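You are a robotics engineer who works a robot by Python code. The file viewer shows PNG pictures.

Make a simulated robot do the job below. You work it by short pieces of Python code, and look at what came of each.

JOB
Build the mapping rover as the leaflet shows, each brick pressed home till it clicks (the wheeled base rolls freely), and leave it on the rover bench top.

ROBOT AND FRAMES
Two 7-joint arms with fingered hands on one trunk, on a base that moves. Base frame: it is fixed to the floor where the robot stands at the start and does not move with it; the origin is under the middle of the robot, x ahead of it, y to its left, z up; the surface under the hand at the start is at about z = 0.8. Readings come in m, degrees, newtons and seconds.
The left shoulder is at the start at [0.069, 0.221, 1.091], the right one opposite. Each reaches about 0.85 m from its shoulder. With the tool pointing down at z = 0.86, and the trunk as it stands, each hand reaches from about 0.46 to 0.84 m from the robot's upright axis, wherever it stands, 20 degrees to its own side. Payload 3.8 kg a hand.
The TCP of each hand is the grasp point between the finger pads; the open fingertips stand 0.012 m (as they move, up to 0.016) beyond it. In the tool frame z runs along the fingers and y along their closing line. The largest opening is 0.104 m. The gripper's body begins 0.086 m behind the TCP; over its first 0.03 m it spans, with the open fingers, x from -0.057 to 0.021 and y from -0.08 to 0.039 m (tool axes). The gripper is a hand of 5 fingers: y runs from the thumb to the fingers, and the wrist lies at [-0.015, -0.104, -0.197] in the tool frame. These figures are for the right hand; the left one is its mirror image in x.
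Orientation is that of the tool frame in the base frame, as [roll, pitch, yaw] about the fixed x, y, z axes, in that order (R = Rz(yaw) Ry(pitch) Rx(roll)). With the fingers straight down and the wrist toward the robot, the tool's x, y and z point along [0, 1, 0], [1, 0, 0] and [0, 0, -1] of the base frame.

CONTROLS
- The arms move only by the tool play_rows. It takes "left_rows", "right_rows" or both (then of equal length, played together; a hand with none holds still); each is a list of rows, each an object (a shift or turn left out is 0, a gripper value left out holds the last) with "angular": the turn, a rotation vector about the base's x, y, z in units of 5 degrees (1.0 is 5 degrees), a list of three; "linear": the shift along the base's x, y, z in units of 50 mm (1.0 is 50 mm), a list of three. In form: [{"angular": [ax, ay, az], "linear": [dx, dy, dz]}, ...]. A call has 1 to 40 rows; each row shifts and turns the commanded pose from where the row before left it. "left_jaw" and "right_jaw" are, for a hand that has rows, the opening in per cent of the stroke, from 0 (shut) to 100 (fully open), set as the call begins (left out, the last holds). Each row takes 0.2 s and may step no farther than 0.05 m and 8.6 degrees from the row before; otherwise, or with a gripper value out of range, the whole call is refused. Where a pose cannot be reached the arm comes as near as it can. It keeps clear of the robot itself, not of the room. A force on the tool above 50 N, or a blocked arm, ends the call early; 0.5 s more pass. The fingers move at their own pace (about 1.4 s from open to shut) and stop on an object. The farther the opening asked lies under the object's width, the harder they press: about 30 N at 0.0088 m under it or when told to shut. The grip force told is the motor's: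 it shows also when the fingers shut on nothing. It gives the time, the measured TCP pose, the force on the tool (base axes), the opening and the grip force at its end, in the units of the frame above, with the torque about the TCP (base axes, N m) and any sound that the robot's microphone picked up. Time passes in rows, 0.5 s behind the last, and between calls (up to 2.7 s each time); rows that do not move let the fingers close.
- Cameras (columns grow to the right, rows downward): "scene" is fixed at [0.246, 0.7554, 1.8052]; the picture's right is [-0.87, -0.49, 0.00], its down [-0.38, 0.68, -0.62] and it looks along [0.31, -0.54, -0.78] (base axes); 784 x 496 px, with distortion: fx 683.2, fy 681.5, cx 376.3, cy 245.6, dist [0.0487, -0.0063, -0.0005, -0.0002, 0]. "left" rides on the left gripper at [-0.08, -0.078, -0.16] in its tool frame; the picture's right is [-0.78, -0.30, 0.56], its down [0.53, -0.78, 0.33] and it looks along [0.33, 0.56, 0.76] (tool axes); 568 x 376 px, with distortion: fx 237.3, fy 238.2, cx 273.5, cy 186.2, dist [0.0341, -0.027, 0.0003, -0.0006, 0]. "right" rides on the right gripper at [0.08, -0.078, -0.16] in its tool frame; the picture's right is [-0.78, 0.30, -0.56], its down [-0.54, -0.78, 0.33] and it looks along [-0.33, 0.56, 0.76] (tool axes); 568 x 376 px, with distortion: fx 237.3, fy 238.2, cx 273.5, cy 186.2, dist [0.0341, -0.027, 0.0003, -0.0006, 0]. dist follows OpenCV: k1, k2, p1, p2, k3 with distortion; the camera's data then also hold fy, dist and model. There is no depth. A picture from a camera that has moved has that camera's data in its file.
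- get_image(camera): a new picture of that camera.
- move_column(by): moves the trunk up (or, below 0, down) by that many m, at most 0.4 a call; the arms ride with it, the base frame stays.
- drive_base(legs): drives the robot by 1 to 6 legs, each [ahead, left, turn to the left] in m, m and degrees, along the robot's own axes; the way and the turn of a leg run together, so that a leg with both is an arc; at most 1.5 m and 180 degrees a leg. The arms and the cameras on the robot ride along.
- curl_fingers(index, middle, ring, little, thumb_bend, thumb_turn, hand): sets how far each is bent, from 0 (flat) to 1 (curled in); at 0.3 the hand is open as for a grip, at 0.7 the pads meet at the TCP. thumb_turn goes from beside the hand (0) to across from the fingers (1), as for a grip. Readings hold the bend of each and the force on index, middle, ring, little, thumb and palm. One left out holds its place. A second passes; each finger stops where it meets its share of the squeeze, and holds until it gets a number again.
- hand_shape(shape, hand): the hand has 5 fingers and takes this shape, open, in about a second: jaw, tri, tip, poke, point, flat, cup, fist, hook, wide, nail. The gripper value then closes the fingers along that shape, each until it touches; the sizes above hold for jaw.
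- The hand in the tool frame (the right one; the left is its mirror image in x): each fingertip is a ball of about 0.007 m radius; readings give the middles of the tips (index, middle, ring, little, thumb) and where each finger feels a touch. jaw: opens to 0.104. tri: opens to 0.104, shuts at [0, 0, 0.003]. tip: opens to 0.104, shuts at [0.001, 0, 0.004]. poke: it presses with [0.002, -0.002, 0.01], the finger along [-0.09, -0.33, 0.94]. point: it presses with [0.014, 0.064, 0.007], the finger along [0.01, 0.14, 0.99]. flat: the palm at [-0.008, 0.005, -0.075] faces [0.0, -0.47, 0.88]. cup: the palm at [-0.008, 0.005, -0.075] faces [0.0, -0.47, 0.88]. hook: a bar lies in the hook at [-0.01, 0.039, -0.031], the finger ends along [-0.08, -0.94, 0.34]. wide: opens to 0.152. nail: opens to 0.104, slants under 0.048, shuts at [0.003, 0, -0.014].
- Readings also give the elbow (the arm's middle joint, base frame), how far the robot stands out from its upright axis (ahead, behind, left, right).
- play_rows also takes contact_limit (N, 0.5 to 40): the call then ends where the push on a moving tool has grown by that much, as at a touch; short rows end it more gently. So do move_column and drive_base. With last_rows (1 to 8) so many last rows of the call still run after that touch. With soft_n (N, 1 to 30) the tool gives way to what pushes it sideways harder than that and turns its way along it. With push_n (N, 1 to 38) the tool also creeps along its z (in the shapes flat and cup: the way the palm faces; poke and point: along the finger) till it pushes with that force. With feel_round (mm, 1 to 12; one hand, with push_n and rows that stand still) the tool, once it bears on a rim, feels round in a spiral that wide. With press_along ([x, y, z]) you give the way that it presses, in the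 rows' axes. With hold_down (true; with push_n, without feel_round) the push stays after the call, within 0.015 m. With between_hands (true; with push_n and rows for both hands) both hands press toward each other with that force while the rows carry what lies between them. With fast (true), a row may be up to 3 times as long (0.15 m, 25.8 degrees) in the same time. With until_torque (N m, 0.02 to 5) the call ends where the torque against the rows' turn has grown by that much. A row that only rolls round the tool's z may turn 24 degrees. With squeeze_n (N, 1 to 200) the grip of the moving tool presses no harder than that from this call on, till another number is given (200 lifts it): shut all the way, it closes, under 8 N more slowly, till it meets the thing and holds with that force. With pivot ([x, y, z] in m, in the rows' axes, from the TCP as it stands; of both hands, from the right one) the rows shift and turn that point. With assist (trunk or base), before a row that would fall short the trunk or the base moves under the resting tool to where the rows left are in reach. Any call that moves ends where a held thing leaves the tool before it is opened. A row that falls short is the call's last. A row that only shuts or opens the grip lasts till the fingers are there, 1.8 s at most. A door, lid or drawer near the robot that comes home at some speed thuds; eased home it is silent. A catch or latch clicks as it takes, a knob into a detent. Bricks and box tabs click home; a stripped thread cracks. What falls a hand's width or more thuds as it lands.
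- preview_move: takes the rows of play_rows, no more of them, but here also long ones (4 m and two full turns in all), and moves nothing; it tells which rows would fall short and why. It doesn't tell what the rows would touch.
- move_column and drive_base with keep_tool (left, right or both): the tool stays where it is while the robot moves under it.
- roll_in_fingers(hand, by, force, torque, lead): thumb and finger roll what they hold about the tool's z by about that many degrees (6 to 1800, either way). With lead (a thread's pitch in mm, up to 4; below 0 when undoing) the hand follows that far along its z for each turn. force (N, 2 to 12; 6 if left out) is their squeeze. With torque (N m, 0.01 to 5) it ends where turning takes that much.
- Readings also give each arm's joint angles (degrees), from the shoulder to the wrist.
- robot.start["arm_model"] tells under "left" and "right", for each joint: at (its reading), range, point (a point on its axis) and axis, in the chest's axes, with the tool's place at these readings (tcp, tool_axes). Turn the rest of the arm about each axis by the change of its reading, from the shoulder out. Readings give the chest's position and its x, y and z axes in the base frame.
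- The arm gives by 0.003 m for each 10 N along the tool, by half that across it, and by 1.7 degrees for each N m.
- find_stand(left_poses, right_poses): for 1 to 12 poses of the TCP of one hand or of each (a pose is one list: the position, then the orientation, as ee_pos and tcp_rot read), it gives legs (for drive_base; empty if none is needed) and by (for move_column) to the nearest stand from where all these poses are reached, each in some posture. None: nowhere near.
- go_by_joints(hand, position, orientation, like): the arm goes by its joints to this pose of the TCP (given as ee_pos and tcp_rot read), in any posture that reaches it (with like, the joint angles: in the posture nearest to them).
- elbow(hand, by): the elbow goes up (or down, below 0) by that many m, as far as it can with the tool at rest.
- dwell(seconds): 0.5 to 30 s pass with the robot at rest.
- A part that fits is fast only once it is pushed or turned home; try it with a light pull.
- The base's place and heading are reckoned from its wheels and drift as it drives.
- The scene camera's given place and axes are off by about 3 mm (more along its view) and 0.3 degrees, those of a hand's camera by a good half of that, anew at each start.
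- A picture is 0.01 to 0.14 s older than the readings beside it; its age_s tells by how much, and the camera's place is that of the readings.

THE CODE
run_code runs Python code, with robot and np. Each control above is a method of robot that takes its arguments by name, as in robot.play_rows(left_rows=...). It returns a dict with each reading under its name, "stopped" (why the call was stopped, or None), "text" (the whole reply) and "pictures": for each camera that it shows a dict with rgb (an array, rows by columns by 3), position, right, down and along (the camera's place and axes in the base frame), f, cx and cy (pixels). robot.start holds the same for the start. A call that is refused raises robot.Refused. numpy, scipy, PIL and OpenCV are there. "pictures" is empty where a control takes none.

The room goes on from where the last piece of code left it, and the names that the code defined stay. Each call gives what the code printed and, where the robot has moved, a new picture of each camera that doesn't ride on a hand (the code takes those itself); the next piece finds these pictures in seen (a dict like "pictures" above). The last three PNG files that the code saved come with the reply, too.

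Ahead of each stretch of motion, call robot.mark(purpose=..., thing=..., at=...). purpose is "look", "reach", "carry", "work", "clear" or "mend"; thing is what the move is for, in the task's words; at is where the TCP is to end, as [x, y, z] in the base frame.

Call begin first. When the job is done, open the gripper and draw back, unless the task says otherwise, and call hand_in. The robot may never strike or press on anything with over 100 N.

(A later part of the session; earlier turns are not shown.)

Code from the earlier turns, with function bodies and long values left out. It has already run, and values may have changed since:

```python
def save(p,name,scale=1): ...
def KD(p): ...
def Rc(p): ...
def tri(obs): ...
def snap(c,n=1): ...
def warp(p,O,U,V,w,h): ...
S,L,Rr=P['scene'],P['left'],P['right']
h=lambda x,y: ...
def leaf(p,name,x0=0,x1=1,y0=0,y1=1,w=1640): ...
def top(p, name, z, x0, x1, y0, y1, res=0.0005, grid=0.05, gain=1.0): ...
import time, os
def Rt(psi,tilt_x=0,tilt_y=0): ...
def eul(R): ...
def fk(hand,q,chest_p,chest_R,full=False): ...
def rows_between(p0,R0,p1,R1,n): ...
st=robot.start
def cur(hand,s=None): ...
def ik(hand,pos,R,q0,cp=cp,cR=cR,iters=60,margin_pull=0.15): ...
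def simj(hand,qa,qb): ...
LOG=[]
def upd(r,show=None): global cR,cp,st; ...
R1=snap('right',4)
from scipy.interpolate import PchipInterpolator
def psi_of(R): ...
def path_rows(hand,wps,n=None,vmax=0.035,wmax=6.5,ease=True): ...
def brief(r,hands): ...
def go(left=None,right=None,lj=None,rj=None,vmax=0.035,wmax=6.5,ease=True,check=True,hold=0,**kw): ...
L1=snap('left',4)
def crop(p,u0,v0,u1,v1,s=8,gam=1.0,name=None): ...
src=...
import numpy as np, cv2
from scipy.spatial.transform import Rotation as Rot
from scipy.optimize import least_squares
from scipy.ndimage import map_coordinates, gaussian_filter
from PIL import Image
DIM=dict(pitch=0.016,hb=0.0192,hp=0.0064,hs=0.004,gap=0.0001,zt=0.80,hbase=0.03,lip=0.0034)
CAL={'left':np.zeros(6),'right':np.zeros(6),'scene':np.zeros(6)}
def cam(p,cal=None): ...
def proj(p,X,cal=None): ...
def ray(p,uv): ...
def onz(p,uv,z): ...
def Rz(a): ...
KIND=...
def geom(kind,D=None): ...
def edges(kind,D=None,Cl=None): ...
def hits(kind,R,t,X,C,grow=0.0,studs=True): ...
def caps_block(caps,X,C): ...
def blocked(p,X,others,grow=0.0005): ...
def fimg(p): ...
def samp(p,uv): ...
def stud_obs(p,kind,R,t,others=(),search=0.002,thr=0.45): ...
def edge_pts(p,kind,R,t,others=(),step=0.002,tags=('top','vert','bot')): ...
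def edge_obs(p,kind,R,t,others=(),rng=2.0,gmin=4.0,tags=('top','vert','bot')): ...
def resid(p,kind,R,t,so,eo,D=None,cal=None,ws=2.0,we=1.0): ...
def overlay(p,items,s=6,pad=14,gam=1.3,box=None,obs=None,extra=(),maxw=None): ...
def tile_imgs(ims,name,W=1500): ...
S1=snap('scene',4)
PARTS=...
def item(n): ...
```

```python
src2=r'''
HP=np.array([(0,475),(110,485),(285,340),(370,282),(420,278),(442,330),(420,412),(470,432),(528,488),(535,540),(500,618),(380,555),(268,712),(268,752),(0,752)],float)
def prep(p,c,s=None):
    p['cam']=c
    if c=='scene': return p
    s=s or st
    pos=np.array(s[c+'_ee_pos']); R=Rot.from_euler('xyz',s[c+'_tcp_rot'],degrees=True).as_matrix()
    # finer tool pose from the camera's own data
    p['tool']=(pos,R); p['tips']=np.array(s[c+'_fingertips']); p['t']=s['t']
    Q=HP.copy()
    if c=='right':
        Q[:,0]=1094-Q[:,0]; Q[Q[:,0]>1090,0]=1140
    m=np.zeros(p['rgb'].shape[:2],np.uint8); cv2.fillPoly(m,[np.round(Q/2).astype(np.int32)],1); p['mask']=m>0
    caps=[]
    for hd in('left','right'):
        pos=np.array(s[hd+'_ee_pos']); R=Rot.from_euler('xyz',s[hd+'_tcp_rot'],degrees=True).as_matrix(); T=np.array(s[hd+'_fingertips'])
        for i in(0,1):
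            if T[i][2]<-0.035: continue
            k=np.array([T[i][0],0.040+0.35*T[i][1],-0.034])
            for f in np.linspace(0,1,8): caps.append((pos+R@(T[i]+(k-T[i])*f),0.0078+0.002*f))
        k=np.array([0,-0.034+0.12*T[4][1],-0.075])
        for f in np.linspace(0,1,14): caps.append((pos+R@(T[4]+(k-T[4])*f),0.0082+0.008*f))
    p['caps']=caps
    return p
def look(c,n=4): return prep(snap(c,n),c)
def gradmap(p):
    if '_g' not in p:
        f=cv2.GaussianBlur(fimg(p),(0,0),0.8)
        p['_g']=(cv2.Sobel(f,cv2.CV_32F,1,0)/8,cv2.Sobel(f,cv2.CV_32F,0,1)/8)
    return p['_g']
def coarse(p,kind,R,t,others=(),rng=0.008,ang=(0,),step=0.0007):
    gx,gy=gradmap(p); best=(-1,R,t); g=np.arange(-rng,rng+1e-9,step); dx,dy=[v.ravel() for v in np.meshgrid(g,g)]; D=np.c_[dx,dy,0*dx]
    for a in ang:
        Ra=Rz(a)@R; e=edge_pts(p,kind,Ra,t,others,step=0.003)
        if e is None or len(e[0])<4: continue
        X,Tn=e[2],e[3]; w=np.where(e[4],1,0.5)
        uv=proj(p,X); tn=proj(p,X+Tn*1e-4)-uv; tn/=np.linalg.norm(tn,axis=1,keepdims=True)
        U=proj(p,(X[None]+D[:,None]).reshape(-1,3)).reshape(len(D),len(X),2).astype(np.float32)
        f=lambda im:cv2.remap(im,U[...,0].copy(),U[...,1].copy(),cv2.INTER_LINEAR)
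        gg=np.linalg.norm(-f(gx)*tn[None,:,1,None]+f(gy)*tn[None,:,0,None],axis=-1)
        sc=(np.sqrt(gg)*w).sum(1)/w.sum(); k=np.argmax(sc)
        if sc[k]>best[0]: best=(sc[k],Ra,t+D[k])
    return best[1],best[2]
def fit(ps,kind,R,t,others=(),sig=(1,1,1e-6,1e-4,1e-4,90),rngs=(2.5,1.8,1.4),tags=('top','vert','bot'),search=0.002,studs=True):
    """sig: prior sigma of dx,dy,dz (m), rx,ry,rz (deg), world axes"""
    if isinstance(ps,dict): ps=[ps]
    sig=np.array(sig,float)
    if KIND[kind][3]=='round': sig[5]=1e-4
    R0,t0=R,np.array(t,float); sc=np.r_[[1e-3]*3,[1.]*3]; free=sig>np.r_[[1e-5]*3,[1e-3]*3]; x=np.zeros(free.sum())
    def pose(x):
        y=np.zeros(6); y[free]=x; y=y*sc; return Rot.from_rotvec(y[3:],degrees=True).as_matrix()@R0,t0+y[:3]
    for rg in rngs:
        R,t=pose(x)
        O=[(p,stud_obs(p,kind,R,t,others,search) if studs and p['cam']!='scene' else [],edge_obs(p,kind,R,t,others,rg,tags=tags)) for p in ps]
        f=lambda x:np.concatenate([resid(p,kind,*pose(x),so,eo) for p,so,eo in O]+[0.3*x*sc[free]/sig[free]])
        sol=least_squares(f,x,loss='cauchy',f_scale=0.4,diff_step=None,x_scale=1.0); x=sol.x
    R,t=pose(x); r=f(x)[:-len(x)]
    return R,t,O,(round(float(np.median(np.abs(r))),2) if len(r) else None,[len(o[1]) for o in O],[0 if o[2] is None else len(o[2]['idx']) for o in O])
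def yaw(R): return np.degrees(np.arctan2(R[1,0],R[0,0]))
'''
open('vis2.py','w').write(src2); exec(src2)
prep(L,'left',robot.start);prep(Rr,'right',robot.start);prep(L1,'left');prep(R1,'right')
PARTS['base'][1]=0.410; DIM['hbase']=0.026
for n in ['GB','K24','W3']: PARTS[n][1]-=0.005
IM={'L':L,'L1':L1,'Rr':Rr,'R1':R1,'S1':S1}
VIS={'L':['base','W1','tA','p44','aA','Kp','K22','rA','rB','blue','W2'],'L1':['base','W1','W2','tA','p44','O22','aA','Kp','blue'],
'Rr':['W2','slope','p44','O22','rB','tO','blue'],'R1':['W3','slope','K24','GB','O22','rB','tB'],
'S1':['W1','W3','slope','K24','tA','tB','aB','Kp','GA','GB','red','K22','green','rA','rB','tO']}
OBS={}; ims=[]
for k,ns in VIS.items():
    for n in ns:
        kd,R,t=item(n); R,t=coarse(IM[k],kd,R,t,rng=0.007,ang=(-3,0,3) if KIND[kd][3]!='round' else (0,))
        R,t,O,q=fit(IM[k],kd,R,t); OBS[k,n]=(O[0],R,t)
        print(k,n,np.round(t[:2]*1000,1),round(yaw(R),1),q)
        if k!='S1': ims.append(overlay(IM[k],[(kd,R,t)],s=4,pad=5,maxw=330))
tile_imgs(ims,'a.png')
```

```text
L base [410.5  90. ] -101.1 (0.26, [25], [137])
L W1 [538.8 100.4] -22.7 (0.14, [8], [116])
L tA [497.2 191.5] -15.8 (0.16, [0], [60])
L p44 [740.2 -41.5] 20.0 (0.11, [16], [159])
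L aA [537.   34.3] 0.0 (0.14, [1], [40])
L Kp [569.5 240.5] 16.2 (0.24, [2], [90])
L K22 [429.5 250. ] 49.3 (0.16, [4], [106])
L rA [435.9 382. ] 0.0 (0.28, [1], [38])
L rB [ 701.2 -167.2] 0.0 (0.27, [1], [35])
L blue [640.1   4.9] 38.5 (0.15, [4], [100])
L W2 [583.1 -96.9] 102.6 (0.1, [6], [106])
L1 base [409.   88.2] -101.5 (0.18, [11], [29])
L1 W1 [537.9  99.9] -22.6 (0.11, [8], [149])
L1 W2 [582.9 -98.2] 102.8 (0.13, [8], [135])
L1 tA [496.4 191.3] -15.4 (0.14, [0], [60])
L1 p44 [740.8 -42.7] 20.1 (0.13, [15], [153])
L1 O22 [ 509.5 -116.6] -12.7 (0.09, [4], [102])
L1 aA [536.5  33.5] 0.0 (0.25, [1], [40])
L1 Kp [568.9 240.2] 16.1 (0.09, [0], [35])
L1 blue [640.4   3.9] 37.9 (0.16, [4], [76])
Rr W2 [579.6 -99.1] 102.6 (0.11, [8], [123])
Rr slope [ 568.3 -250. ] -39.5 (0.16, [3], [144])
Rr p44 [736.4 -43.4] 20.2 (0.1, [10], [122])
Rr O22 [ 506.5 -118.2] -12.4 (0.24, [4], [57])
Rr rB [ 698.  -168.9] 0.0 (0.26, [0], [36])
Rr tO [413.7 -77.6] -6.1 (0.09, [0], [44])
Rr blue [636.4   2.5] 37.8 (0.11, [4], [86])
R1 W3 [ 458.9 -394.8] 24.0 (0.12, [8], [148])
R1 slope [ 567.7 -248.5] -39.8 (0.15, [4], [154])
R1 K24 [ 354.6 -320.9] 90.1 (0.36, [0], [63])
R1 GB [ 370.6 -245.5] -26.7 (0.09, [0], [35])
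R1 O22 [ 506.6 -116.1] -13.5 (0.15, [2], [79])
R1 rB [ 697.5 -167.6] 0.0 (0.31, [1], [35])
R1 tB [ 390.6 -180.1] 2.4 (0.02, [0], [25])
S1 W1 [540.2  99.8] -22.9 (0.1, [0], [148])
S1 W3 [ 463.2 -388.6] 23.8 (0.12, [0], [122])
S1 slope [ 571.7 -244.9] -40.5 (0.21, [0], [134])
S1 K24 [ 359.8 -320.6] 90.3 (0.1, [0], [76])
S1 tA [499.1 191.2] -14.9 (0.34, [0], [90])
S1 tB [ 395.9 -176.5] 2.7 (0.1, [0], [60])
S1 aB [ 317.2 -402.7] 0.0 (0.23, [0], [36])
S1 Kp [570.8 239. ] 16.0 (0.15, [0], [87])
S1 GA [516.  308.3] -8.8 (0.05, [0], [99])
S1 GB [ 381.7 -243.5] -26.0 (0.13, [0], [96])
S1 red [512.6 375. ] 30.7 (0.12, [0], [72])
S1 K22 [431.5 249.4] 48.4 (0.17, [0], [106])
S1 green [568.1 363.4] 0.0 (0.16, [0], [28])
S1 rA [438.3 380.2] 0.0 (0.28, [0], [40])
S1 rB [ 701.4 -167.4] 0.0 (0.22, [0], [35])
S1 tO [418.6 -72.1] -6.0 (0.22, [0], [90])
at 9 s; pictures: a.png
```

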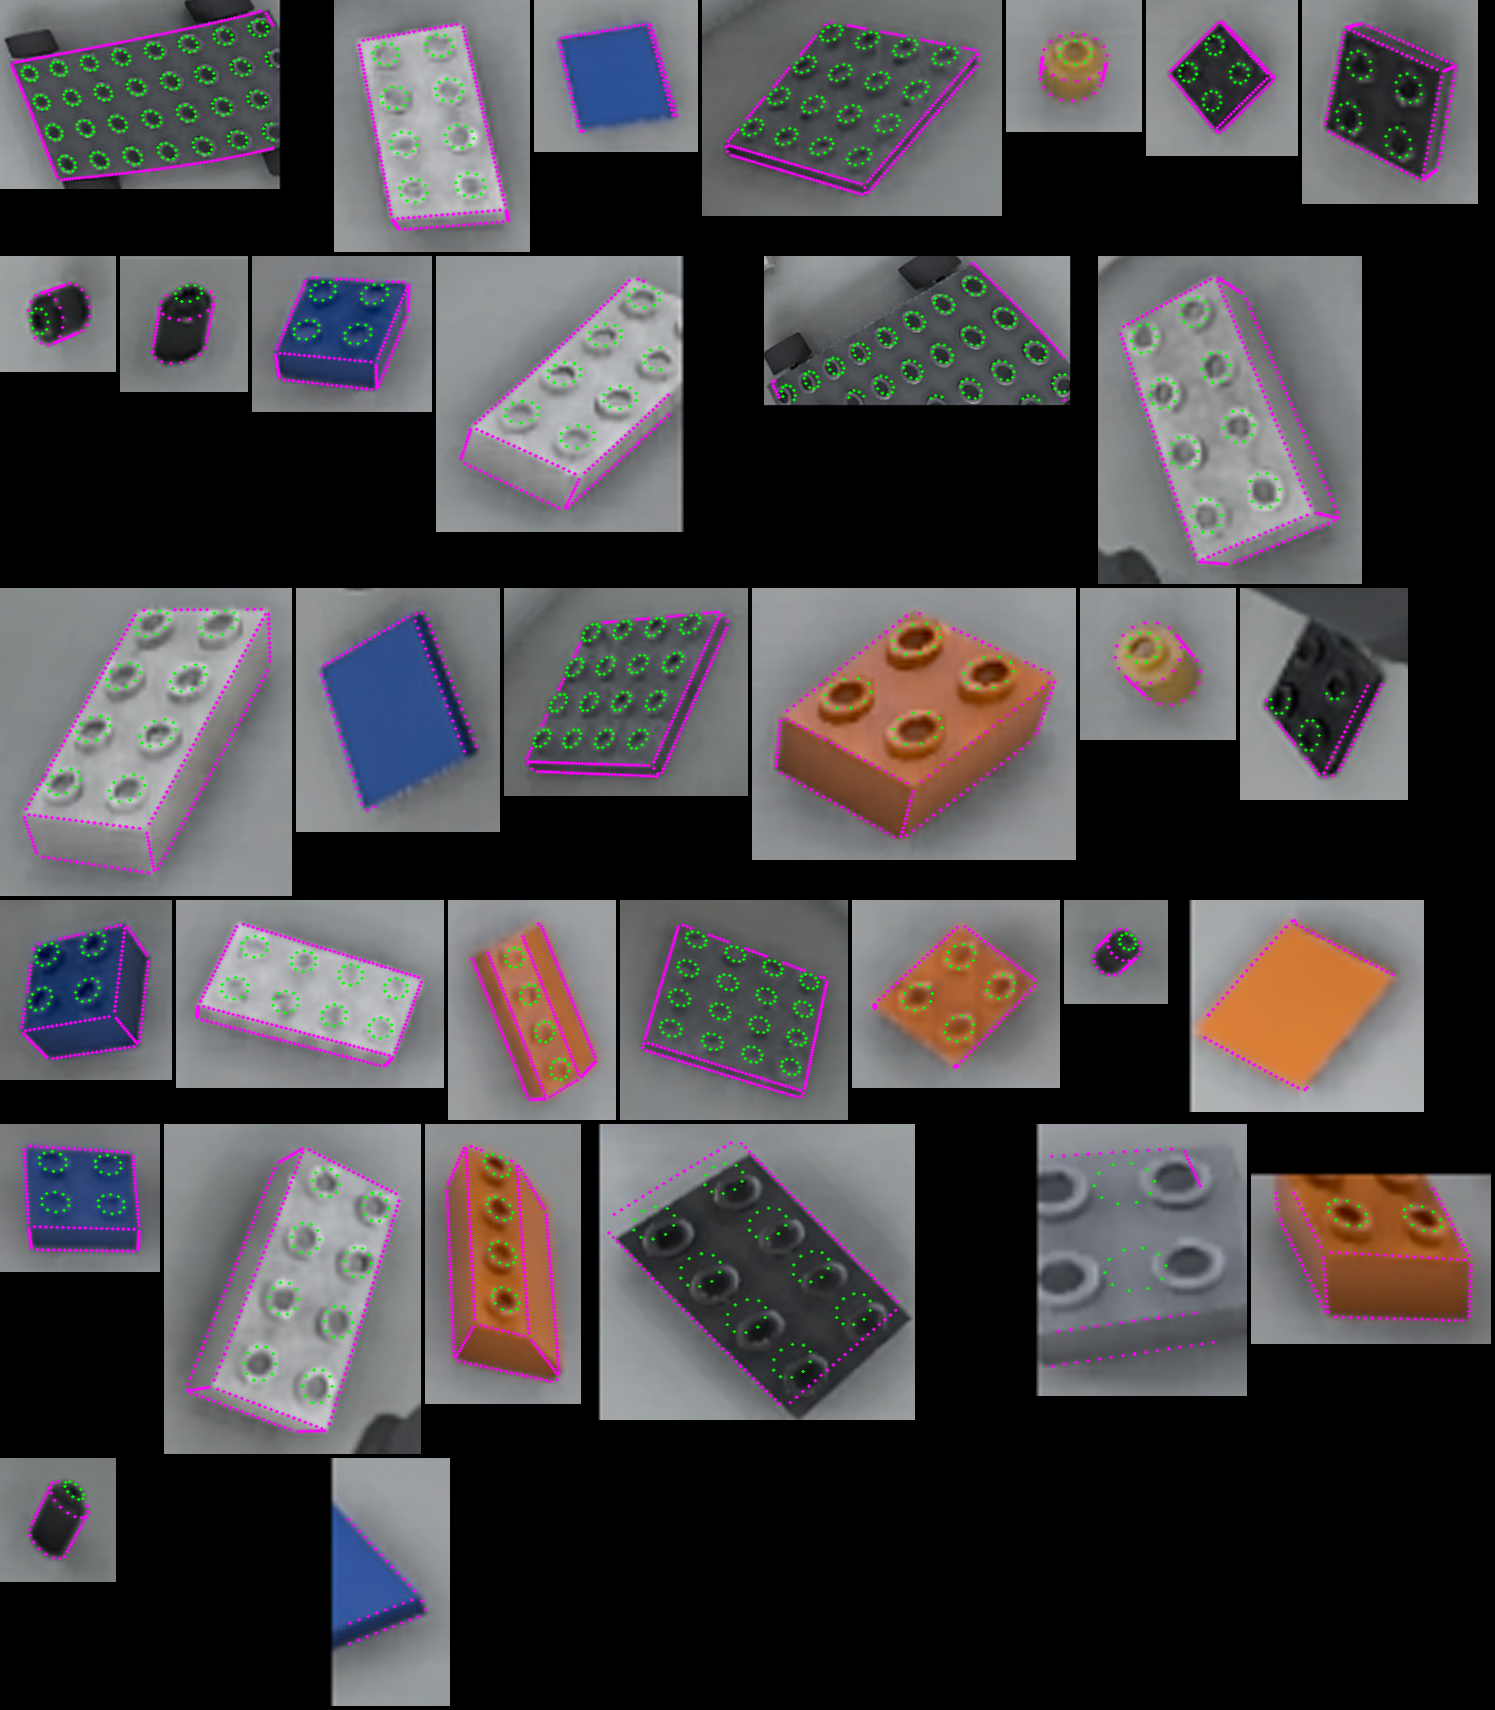

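```python
for k,n,xy,a in [('R1','K24',(0.3545,-0.3245),90.2),('R1','GB',(0.3765,-0.248),-26)]:
    kd=PARTS[n][0]; R,t=coarse(IM[k],kd,Rz(a),np.array([*xy,0.8]),rng=0.003)
    R,t,O,q=fit(IM[k],kd,R,t); OBS[k,n]=(O[0],R,t); print(k,n,np.round(t[:2]*1000,1),round(yaw(R),1),q)
for (k,n),(o,R,t) in OBS.items():
    if k!='S1' or not any(kk!='S1' and nn==n for kk,nn in OBS): PARTS[n][1:]=[t[0],t[1],yaw(R)]
from scipy.sparse import lil_matrix
def bundle(dims=('pitch','hb','hp','hs','gap','zt','hbase'),sp=(0.0002,0.15)):
    names=sorted({n for k,n in OBS}); ims=sorted({k for k,n in OBS if IM[k]['cam']!='scene'}); cams=['left','right','scene']
    x0=np.r_[np.concatenate([np.r_[CAL[c][:3]*1e3,np.degrees(CAL[c][3:])] for c in cams]),[DIM[d]*1e3 for d in dims],np.zeros(6*len(ims)),np.concatenate([[PARTS[n][1]*1e3,PARTS[n][2]*1e3,PARTS[n][3]] for n in names])]
    o1=18;o2=o1+len(dims);o3=o2+6*len(ims)
    cv=lambda v:np.r_[v[:3]*1e-3,np.radians(v[3:])]
    def f(x,split=False):
        D=dict(DIM); D.update({d:x[o1+i]*1e-3 for i,d in enumerate(dims)}); r=[]
        for (k,n),((p,so,eo),_,_) in OBS.items():
            c=x[6*cams.index(p['cam']):][:6].copy()
            if k in ims: c+=x[o2+6*ims.index(k):][:6]
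            v=x[o3+3*names.index(n):][:3]; kd=PARTS[n][0]
            r.append(resid(p,kd,Rz(0 if KIND[kd][3]=='round' else v[2]),np.array([v[0]*1e-3,v[1]*1e-3,D['zt']]),so,eo,D,cv(c),ws=2.0,we=0.5))
        if split: return r
        pr=[0.25*x[:12]/np.tile([1.5]*3+[0.15]*3,2),0.25*x[12:18]/np.array([3,3,5,.3,.3,.3]),0.25*x[o2:o3]/np.tile([sp[0]*1e3]*3+[sp[1]]*3,len(ims)),1e-3*(x[o3:]-x0[o3:])]
        return np.concatenate(r+pr)
    sp_=lil_matrix((len(f(x0)),len(x0))); i=0
    for (k,n),r in zip(OBS,f(x0,True)):
        c=6*cams.index(IM[k]['cam']); sp_[i:i+len(r),c:c+6]=1; sp_[i:i+len(r),o1:o2]=1
        if k in ims: c=o2+6*ims.index(k); sp_[i:i+len(r),c:c+6]=1
        c=o3+3*names.index(n); sp_[i:i+len(r),c:c+3]=1; i+=len(r)
    for j in list(range(18))+list(range(o2,len(x0))): sp_[i,j]=1; i+=1
    from scipy.optimize._numdiff import approx_derivative
    jac=lambda x:approx_derivative(f,x,method='2-point',abs_step=1e-4,sparsity=sp_).toarray()
    sol=least_squares(f,x0,jac=jac,loss='soft_l1',f_scale=0.3,max_nfev=25); x=sol.x
    sd=np.sqrt(np.diag(np.linalg.inv(sol.jac.T@sol.jac)))*0.25
    for i,c in enumerate(cams): CAL[c]=cv(x[6*i:6*i+6]); print(c,np.round(x[6*i:6*i+6],2),np.round(sd[6*i:6*i+6],2))
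    for i,d in enumerate(dims): DIM[d]=x[o1+i]*1e-3; print(d,round(x[o1+i],2),'+-',round(sd[o1+i],2),end='; ')
    print()
    for i,k in enumerate(ims): print(k,np.round(x[o2+6*i:][:6],2))
    for i,n in enumerate(names): v=x[o3+3*i:][:3]; PARTS[n][1:]=[v[0]*1e-3,v[1]*1e-3,v[2]]
    print({k+n:round(float(np.median(np.abs(r))),2) for (k,n),r in zip(OBS,f(x,True)) if len(r) and np.median(np.abs(r))>0.15})
t0=time.time(); bundle(sp=(0.0002,0.05)); print(time.time()-t0)
```

```text
R1 K24 [ 354.7 -326. ] 90.1 (0.27, [8], [88])
R1 GB [ 376.6 -248.5] -26.2 (0.09, [2], [44])
left [-0.33  1.2  -0.71  0.1  -0.25 -0.12] [0.98 0.95 1.03 0.07 0.07 0.08]
right [-1.47 -2.37  0.39  0.06  0.13 -0.14] [1.1  1.04 1.04 0.11 0.08 0.09]
scene [-3.52  0.82 -3.64  0.02 -0.34  0.25] [1.89 1.57 2.16 0.06 0.08 0.09]
pitch 16.01 +- 0.03; hb 18.47 +- 0.11; hp 5.78 +- 0.11; hs 5.0 +- 0.07; gap 0.32 +- 0.02; zt 801.81 +- 1.31; hbase 31.59 +- 0.31; 
L [-0.08  0.12 -0.16  0.01 -0.01  0.01]
L1 [ 0.07 -0.1   0.14  0.   -0.01 -0.02]
R1 [ 0.29 -0.03 -0.38 -0.1  -0.03  0.03]
Rr [-0.4  -0.    0.44  0.19  0.06 -0.05]
{}
6.1287431716918945
at 9 s; pictures: none, as the robot has not moved
```

```python
def reobs():
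    for (k,n) in list(OBS):
        o,R,t=OBS[k,n]
        kd,R,t=item(n); R,t,O,q=fit(IM[k],kd,R,t,rngs=(2,1.4)); OBS[k,n]=(O[0],R,t)
DIM['pitch']=0.016
reobs(); bundle(dims=('hb','hp','hs','gap','zt','hbase'),sp=(0.0002,0.1))
for n,v in PARTS.items(): print(n,v[0],np.round(v[1:3],4),round(v[3],1))
R,t=OBS['L1','W1'][1:]
R,t,O,q=fit(L1,*item('W1')); print(t,yaw(R),q)
tgt=np.r_[t[:2],DIM['zt']+0.0185]
robot.mark(purpose='reach',thing='white 2x4 brick (step 2)',at=list(map(float,tgt)))
r=go(left=[(tgt+[0,0,0.025],yaw(R)),(tgt,yaw(R))],lj=72,vmax=0.02)
print(np.round((cur('left')[0]-tgt)*1000,1))
L2=look('left'); tile_imgs([overlay(L2,[item('W1')],s=6,pad=40)],'a.png')
```

```text
left [-0.67  1.66 -0.57  0.1  -0.23 -0.07] [1.02 1.01 1.03 0.09 0.09 0.09]
right [-1.65 -2.94  0.53  0.04  0.13 -0.08] [1.13 1.11 1.07 0.11 0.11 0.1 ]
scene [-2.82  0.24 -3.92  0.06 -0.29  0.29] [1.86 1.57 1.66 0.06 0.09 0.09]
hb 18.47 +- 0.1; hp 5.84 +- 0.11; hs 5.0 +- 0.07; gap 0.31 +- 0.02; zt 801.93 +- 1.27; hbase 31.54 +- 0.28; 
L [-0.05  0.16 -0.07  0.02 -0.03  0.  ]
L1 [ 0.03 -0.12  0.06  0.02 -0.04 -0.03]
R1 [ 0.21 -0.   -0.41 -0.13 -0.05  0.02]
Rr [-0.26 -0.02  0.5   0.22  0.14 -0.06]
{'R1rB': 0.15}
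base base [0.4078 0.0904] -101.5
W1 b24 [0.5352 0.1009] -22.6
W2 b24 [ 0.5793 -0.0954] 102.7
W3 b24 [ 0.4591 -0.3909] 23.8
slope slope [ 0.5672 -0.2453] -39.7
K24 b24 [ 0.3556 -0.3224] 90.0
tA t22 [0.4941 0.1917] -15.4
tB t22 [ 0.3914 -0.1775] 2.6
p44 p44 [ 0.7349 -0.0404] 20.2
O22 b22 [ 0.5066 -0.1138] -12.9
aA r11 [0.5336 0.035 ] -0.0
aB r11 [ 0.3126 -0.4053] -0.0
Kp p22 [0.5657 0.2402] 16.0
GA b22 [0.5108 0.3096] -8.7
GB b22 [ 0.3775 -0.2453] -26.4
red b22 [0.5074 0.3763] 30.2
K22 b22 [0.4264 0.2499] 49.2
green rp [0.5627 0.3648] 0.0
rA r11 [0.4331 0.3811] 0.0
rB r11 [ 0.6959 -0.1649] -0.0
tO t22 [ 0.4142 -0.073 ] -6.1
blue b22 [0.6361 0.0056] 37.9
[0.53532607 0.10099401 0.80192917] -22.661206244641875 (0.09, [8], [144])
t=10.5 stopped=None
 left pos [0.5332, 0.1018, 0.8183] rot [179.8, 0.0, 67.4] psi -22.6 F [0.3, -1.4, -0.4] T [-0.01, -0.02, -0.02] open 0.0741 grip 0.1 ff [0.0, 0.0, 0.0, 0.0, 0.1, 0.0]
   tips [[-0.008, 0.0443, 0.0038], [0.0084, 0.0435, 0.004], [0.0001, -0.0446, 0.0031]] q [50, 40, -44, 114, 39, -78, 29]
  >> left joints allow a turn about the tool's z of: [190.0, -60.0]
[-2.1  0.8 -2.1]
at 11 s; pictures: scene, a.png
```

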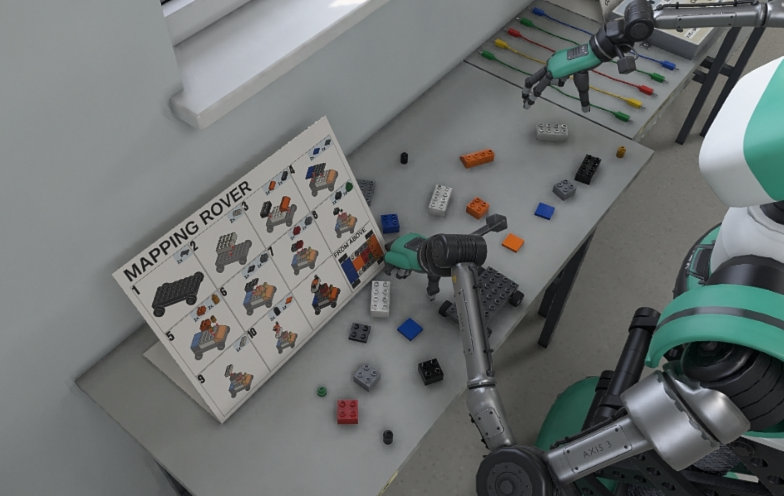

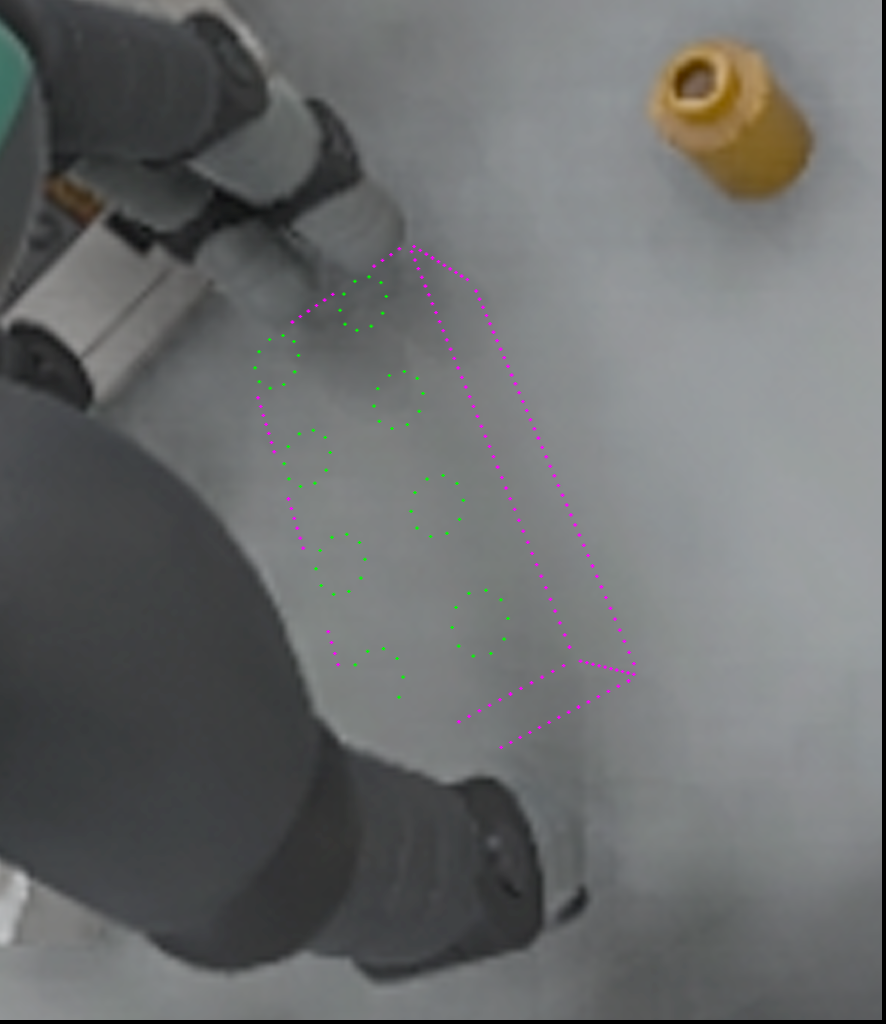

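```python
print(LOG[-1])
S2=look('scene')
tile_imgs([overlay(S1,[item(n) for n in ['W1','tA','Kp','GA','K22','base']],s=4,box=(320,230,500,410)),overlay(S2,[item(n) for n in ['W1','tA','Kp','GA','K22','base']],s=4,box=(320,230,500,410))],'a.png')
save(L2,'l.png',2)
print(onz(S2,[[380,295]],0.822))
```

```text
t: 10.5
left_ee_pos: [0.5332, 0.1018, 0.8183]
left_tcp_rot: [179.8, 0.0, 67.4]
left_ft_force: [0.3, -1.4, -0.4]
left_torque: [-0.01, -0.02, -0.02]
left_opening: 0.0741
left_finger_force: 0.1
left_shape: tri
left_bend: [0.42, 0.41, 0.95, 0.96, 0.41, 0.99]
left_finger forces: [0.0, 0.0, 0.0, 0.0, 0.1, 0.0]
left_fingertips: [[-0.008, 0.0443, 0.0038], [0.0084, 0.0435, 0.004], [0.0253, -0.0078, -0.0553], [0.0363, -0.0072, -0.0614], [0.0001, -0.0446, 0.0031]]
left_joint angles: [50.5, 39.5, -44.0, 114.4, 39.2, -77.6, 29.2]
left_elbow: [0.2355, 0.3904, 0.9191]
right_ee_pos: [0.4662, -0.3886, 0.8839]
right_tcp_rot: [179.9, -0.2, 110.2]
right_ft_force: [-0.2, -0.2, 0.9]
right_torque: [0.03, -0.02, -0.01]
right_opening: 0.102
right_finger_force: 0.1
right_shape: tri
right_bend: [0.31, 0.3, 0.95, 0.96, 0.3, 0.97]
right_finger forces: [0.1, 0.1, 0.1, 0.0, 0.0, 0.0]
right_fingertips: [[0.0094, 0.0576, 0.003], [-0.0086, 0.059, 0.0043], [-0.0243, -0.0075, -0.0558], [-0.0363, -0.0085, -0.0619], [-0.0002, -0.0605, 0.0022]]
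right_joint angles: [52.3, 102.9, -47.9, 117.3, 98.0, -42.5, -3.6]
right_elbow: [0.0551, -0.5113, 1.136]
left joints allow a turn about the tool's z of: [190.0, -60.0]
trunk travel left (down, up): [-0.175, 0.281]
robot x, y, heading: [0.0002, -0.001, -0.2]
stands out: [0.607, 0.316, 0.468, 0.576]
chest position: [0.0296, 0.0001, 1.0997]
chest axes: [[0.9787, 0.0, -0.2053], [0.0, 1.0, 0.0], [0.2053, 0.0, 0.9787]]
[[0.5671053  0.16591353 0.822     ]]
at 11 s; pictures: a.png, l.png
```

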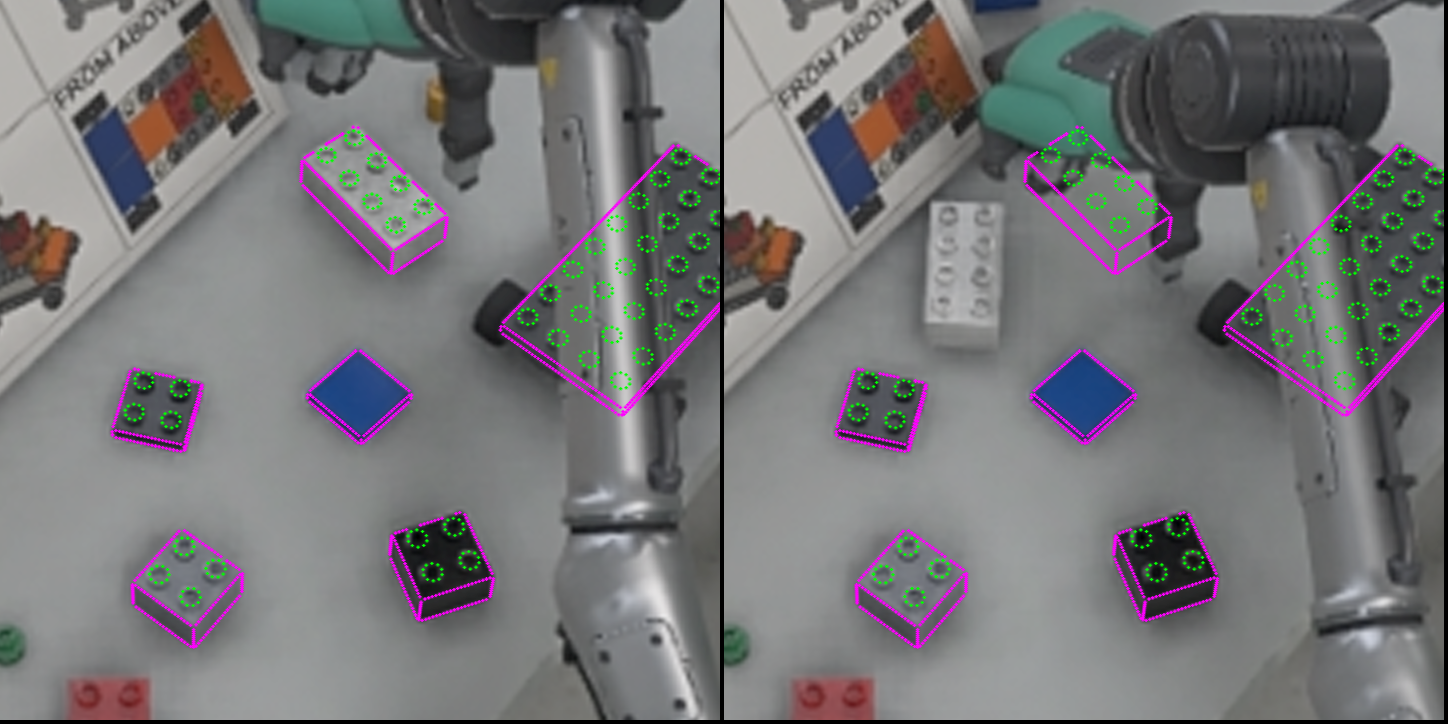

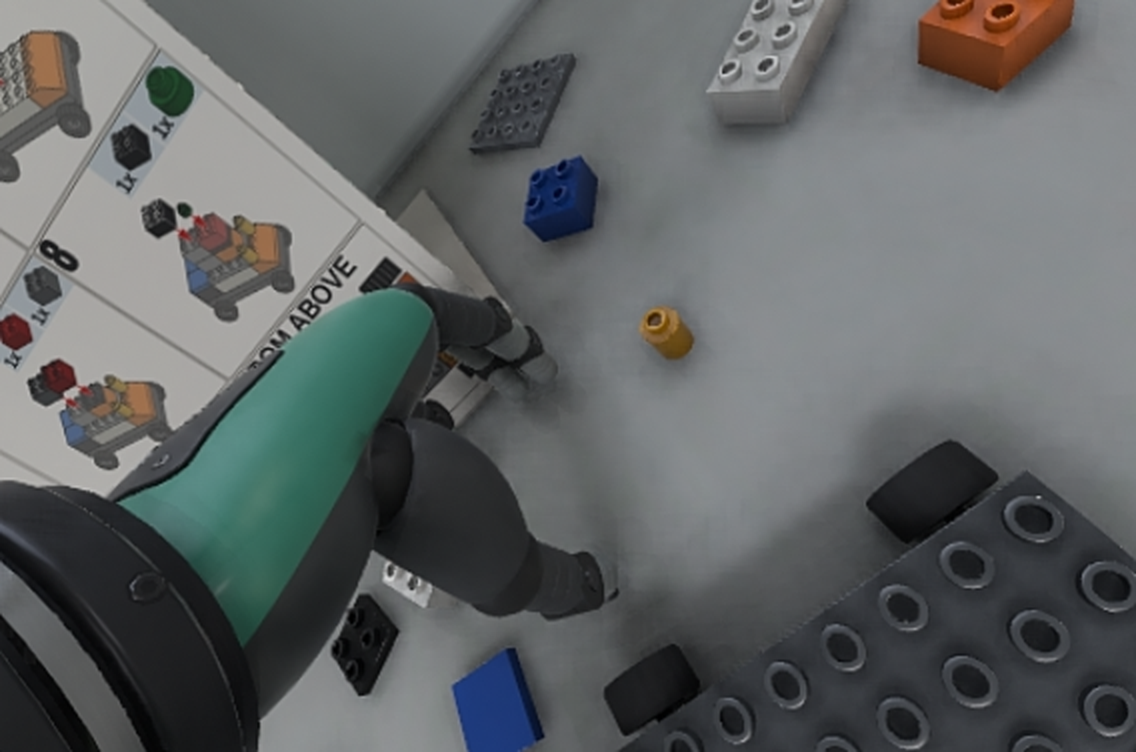

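```python
R,t=coarse(S2,'b24',Rz(-61),np.array([0.567,0.166,DIM['zt']]),rng=0.006,ang=(-4,-2,0,2,4))
R,t,O,q=fit(S2,'b24',R,t); print(t,yaw(R),q); PARTS['W1'][1:]=[t[0],t[1],yaw(R)]
def tri(obs):
    A=np.zeros((3,3));b=np.zeros(3)
    for p,uv in obs:
        d=ray(p,uv)[0]; M=np.eye(3)-np.outer(d,d); A+=M; b+=M@cam(p)[0]
    X=np.linalg.solve(A,b)
    return X,[np.round(proj(p,X)[0]-uv,1) for p,uv in obs]
TL=tri([(S,h(224,548)),(L,h(185,278))])[0]; BR=tri([(S,h(784,521)),(L,h(819,336)),(Rr,h(35,279)),(L1,h(601,391))])[0]; BL=onz(S,[h(444,847)],BR[2])[0]
print(TL,BR,BL)
ln=np.cross(BR-BL,TL-BL); ln/=np.linalg.norm(ln); print(ln)
def leafclear(hand,pos,psi,op):
    sx=1 if hand=='left' else -1
    pts=[([0.009,op/2+0.007,0.004],0.007),([0.009,op/2+0.014,-0.015],0.008),([0.009,0.04+0.35*op/2,-0.035],0.01),([0.029,0.03,-0.035],0.011),([0.046,0.028,-0.045],0.011),([0.046,0.028,-0.08],0.012),([0,-op/2-0.007,0.003],0.007),([-0.08,-0.078,-0.16],0.03)]
    return [round(float(((pos+Rt(psi)@(np.array(p)*[sx,1,1])-BR)@ln-r)*1000),1) for p,r in pts]
print(leafclear('left',np.r_[t[:2],0.8205],yaw(R),0.076))
tile_imgs([overlay(S2,[item('W1')],s=8),overlay(L2,[item('W1')],s=6)],'a.png')
```

```text
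[0.56729237 0.16578761 0.80192917] -62.9707657888372 (0.1, [0], [79])
[0.81505745 0.45931531 1.065195  ] [0.59416431 0.07507753 0.80315178] [0.66834768 0.48531041 0.80315178]
[-0.85543176  0.15468973  0.49427482]
[6.7, 11.4, 18.6, 16.0, 10.3, 26.6, 60.8, 191.1]
at 11 s; pictures: a.png
```

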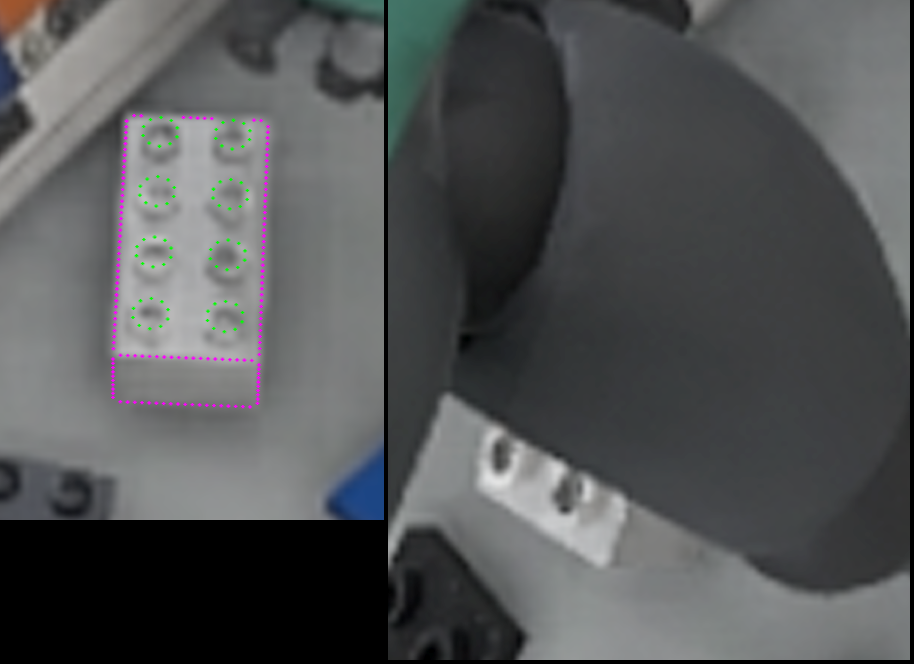

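```python
kd,R,t=item('W1'); p0=cur('left')[0]
robot.mark(purpose='mend',thing='white 2x4 brick (step 2), which has shifted',at=[float(t[0]),float(t[1]),0.8205])
r=go(left=[(p0+[0,0.002,0.03],-24),([0.555,0.14,0.862],-48),([t[0],t[1],0.852],yaw(R))],vmax=0.025,wmax=6,hold=1)
L3=look('left')
R,t=coarse(L3,*item('W1'),rng=0.003); R,t,O,q=fit(L3,'b24',R,t); print(t,yaw(R),q)
tile_imgs([overlay(L3,[('b24',R,t)],s=6,pad=40)],'a.png')
```

```text
t=12.9 stopped=None
 left pos [0.5664, 0.1639, 0.8546] rot [-179.9, 0.0, 27.1] psi -62.9 F [0.3, -0.9, 0.6] T [0.02, 0.01, 0.01] open 0.0741 grip 0.0 ff [0.1, 0.0, 0.0, 0.0, 0.0, 0.0]
   tips [[-0.008, 0.0443, 0.0038], [0.0084, 0.0435, 0.004], [0.0001, -0.0446, 0.0031]] q [59, 43, -38, 94, 78, -78, -30]
  >> left joints allow a turn about the tool's z of: [140.0, -200.0]
[0.56946229 0.16776736 0.80192917] -63.08523116380856 (0.11, [7], [114])
at 13 s; pictures: scene, a.png
```

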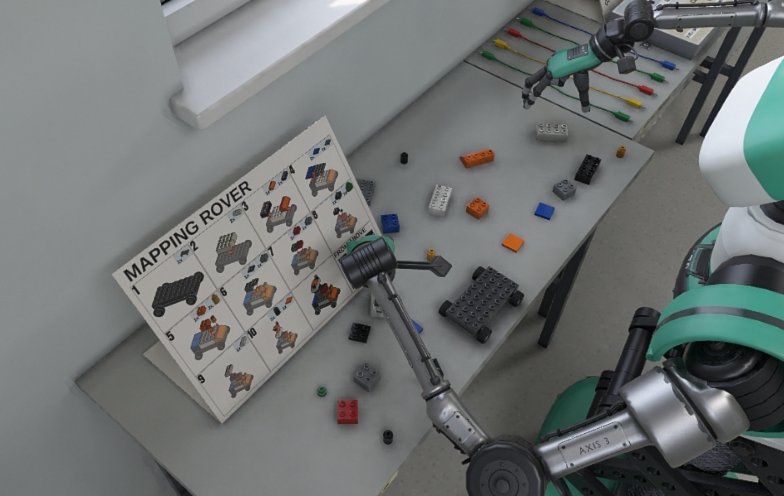

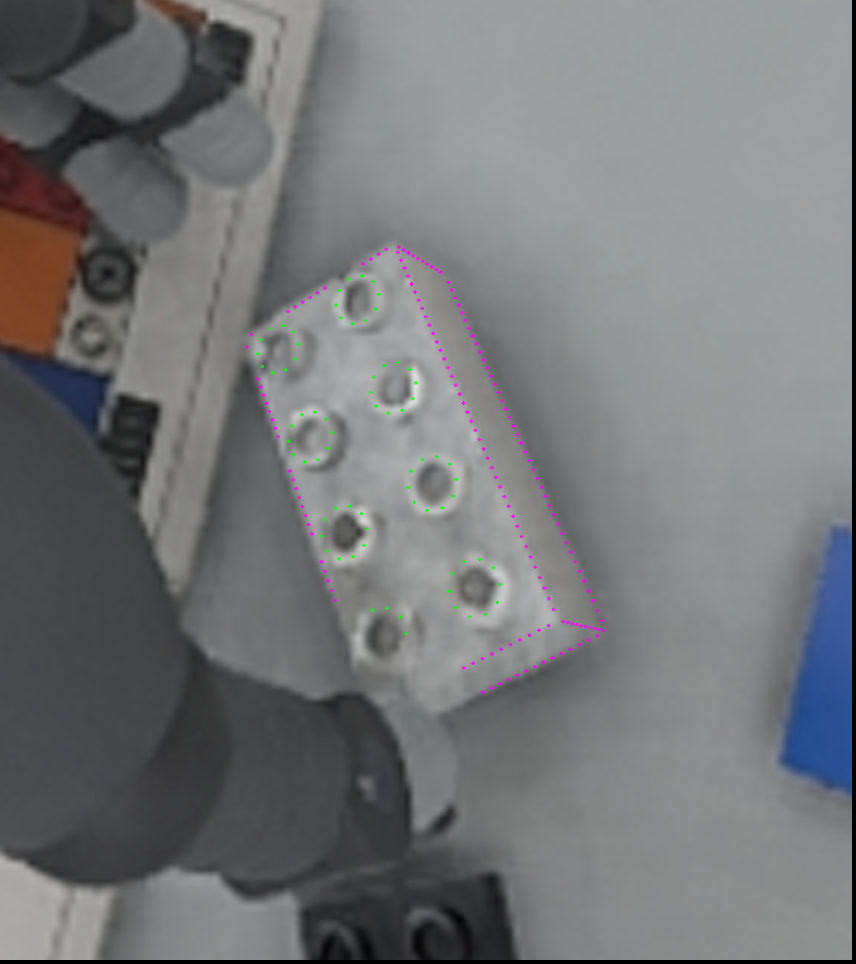

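```python
r=robot.get_image(camera='left'); print([k for k in r if k!='pictures'], r.get('left_ee_pos'), r.get('t'))
p=r['pictures']['left']; print(p['position'], cur('left')[0]+cur('left')[1]@[-0.08,-0.078,-0.16])
for nm,pp in [('L',L),('L1',L1),('L2',L2),('L3',L3),('Rr',Rr),('R1',R1)]:
    pos,Rm=pp['tool']; print(nm,np.round(Rm.T@(pp['position']-pos)*1000,2),np.round(Rot.from_matrix(cam(pp,np.zeros(6))[1]@Rm).as_rotvec(degrees=True),2))
PARTS['W1b']=['b24',t[0],t[1],yaw(R)]; PARTS['W1']=['b24',0.5352,0.1009,-22.6]
def addview(k,p,ns,show=True,rng=0.003):
    IM[k]=p; ims=[]
    for n in ns:
        kd,R,t=item(n); R,t=coarse(p,kd,R,t,rng=rng,step=0.0005)
        R,t,O,q=fit(p,kd,R,t); OBS[k,n]=(O[0],R,t)
        print(k,n,np.round((t[:2]-PARTS[n][1:3])*1000,1),round(yaw(R)-PARTS[n][3],1),q)
        ims.append(overlay(p,[(kd,R,t)],s=4,pad=5,maxw=300))
    return ims
S3=look('scene')
ims=addview('L2',L2,['base','p44','blue','aA','O22','W2','Kp','tA'])+addview('L3',L3,['W1b','base','aA','tA','O22','W2','tO'])+addview('S3',S3,['base','W2','O22','aA'])
tile_imgs(ims,'a.png'); save(L3,'l.png',2)
```

```text
['stopped', 'text', 'taken'] None None
[0.4613 0.1985 1.0156] [0.45977774 0.19664431 1.01473589]
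L [ -80.12  -77.1  -159.24] [ 38.46  38.54 143.7 ]
L1 [ -78.6   -77.97 -160.65] [ 38.59  38.6  143.64]
L2 [ -81.27  -75.77 -161.17] [ 38.49  38.24 143.7 ]
L3 [ -77.8   -78.96 -160.86] [ 38.57  38.53 143.64]
Rr [  77.12  -78.1  -159.83] [  38.38  -38.56 -143.58]
R1 [  78.99  -79.97 -159.67] [  38.69  -38.5  -143.7 ]
L2 base [ 0.3 -0.9] -0.0 (0.24, [8], [61])
L2 p44 [-0.2 -1. ] -0.4 (0.11, [16], [135])
L2 blue [-0.  -1.1] -0.2 (0.09, [4], [81])
L2 aA [ 0.2 -1. ] 0.0 (0.16, [1], [36])
L2 O22 [ 0.2 -0.9] -0.1 (0.11, [0], [70])
L2 W2 [ 0.3 -1. ] 0.0 (0.08, [4], [88])
L2 Kp [ 0.4 -0.9] -0.4 (0.09, [3], [55])
L2 tA [ 0.4 -0.7] 0.0 (0.06, [0], [52])
L3 W1b [-0. -0.] 0.0 (0.11, [7], [114])
L3 base [2. 1.] 0.1 (0.23, [24], [82])
L3 aA [2.5 0.4] 0.0 (0.14, [1], [35])
L3 tA [2.5 1.6] -0.0 (0.18, [0], [44])
L3 O22 [ 2.7 -0.2] 0.3 (0.09, [0], [53])
L3 W2 [ 3.  -0.2] -0.4 (0.14, [8], [106])
L3 tO [-0.4  0.6] 0.7 (0.02, [0], [5])
S3 base [ 0.5 -0.3] 0.1 (0.12, [0], [213])
S3 W2 [ 0.4 -0.4] -0.0 (0.12, [0], [76])
S3 O22 [0. 0.] 0.0 (0.09, [0], [94])
S3 aA [-0.3  0. ] 0.0 (0.2, [0], [32])
at 13 s; pictures: a.png, l.png
```

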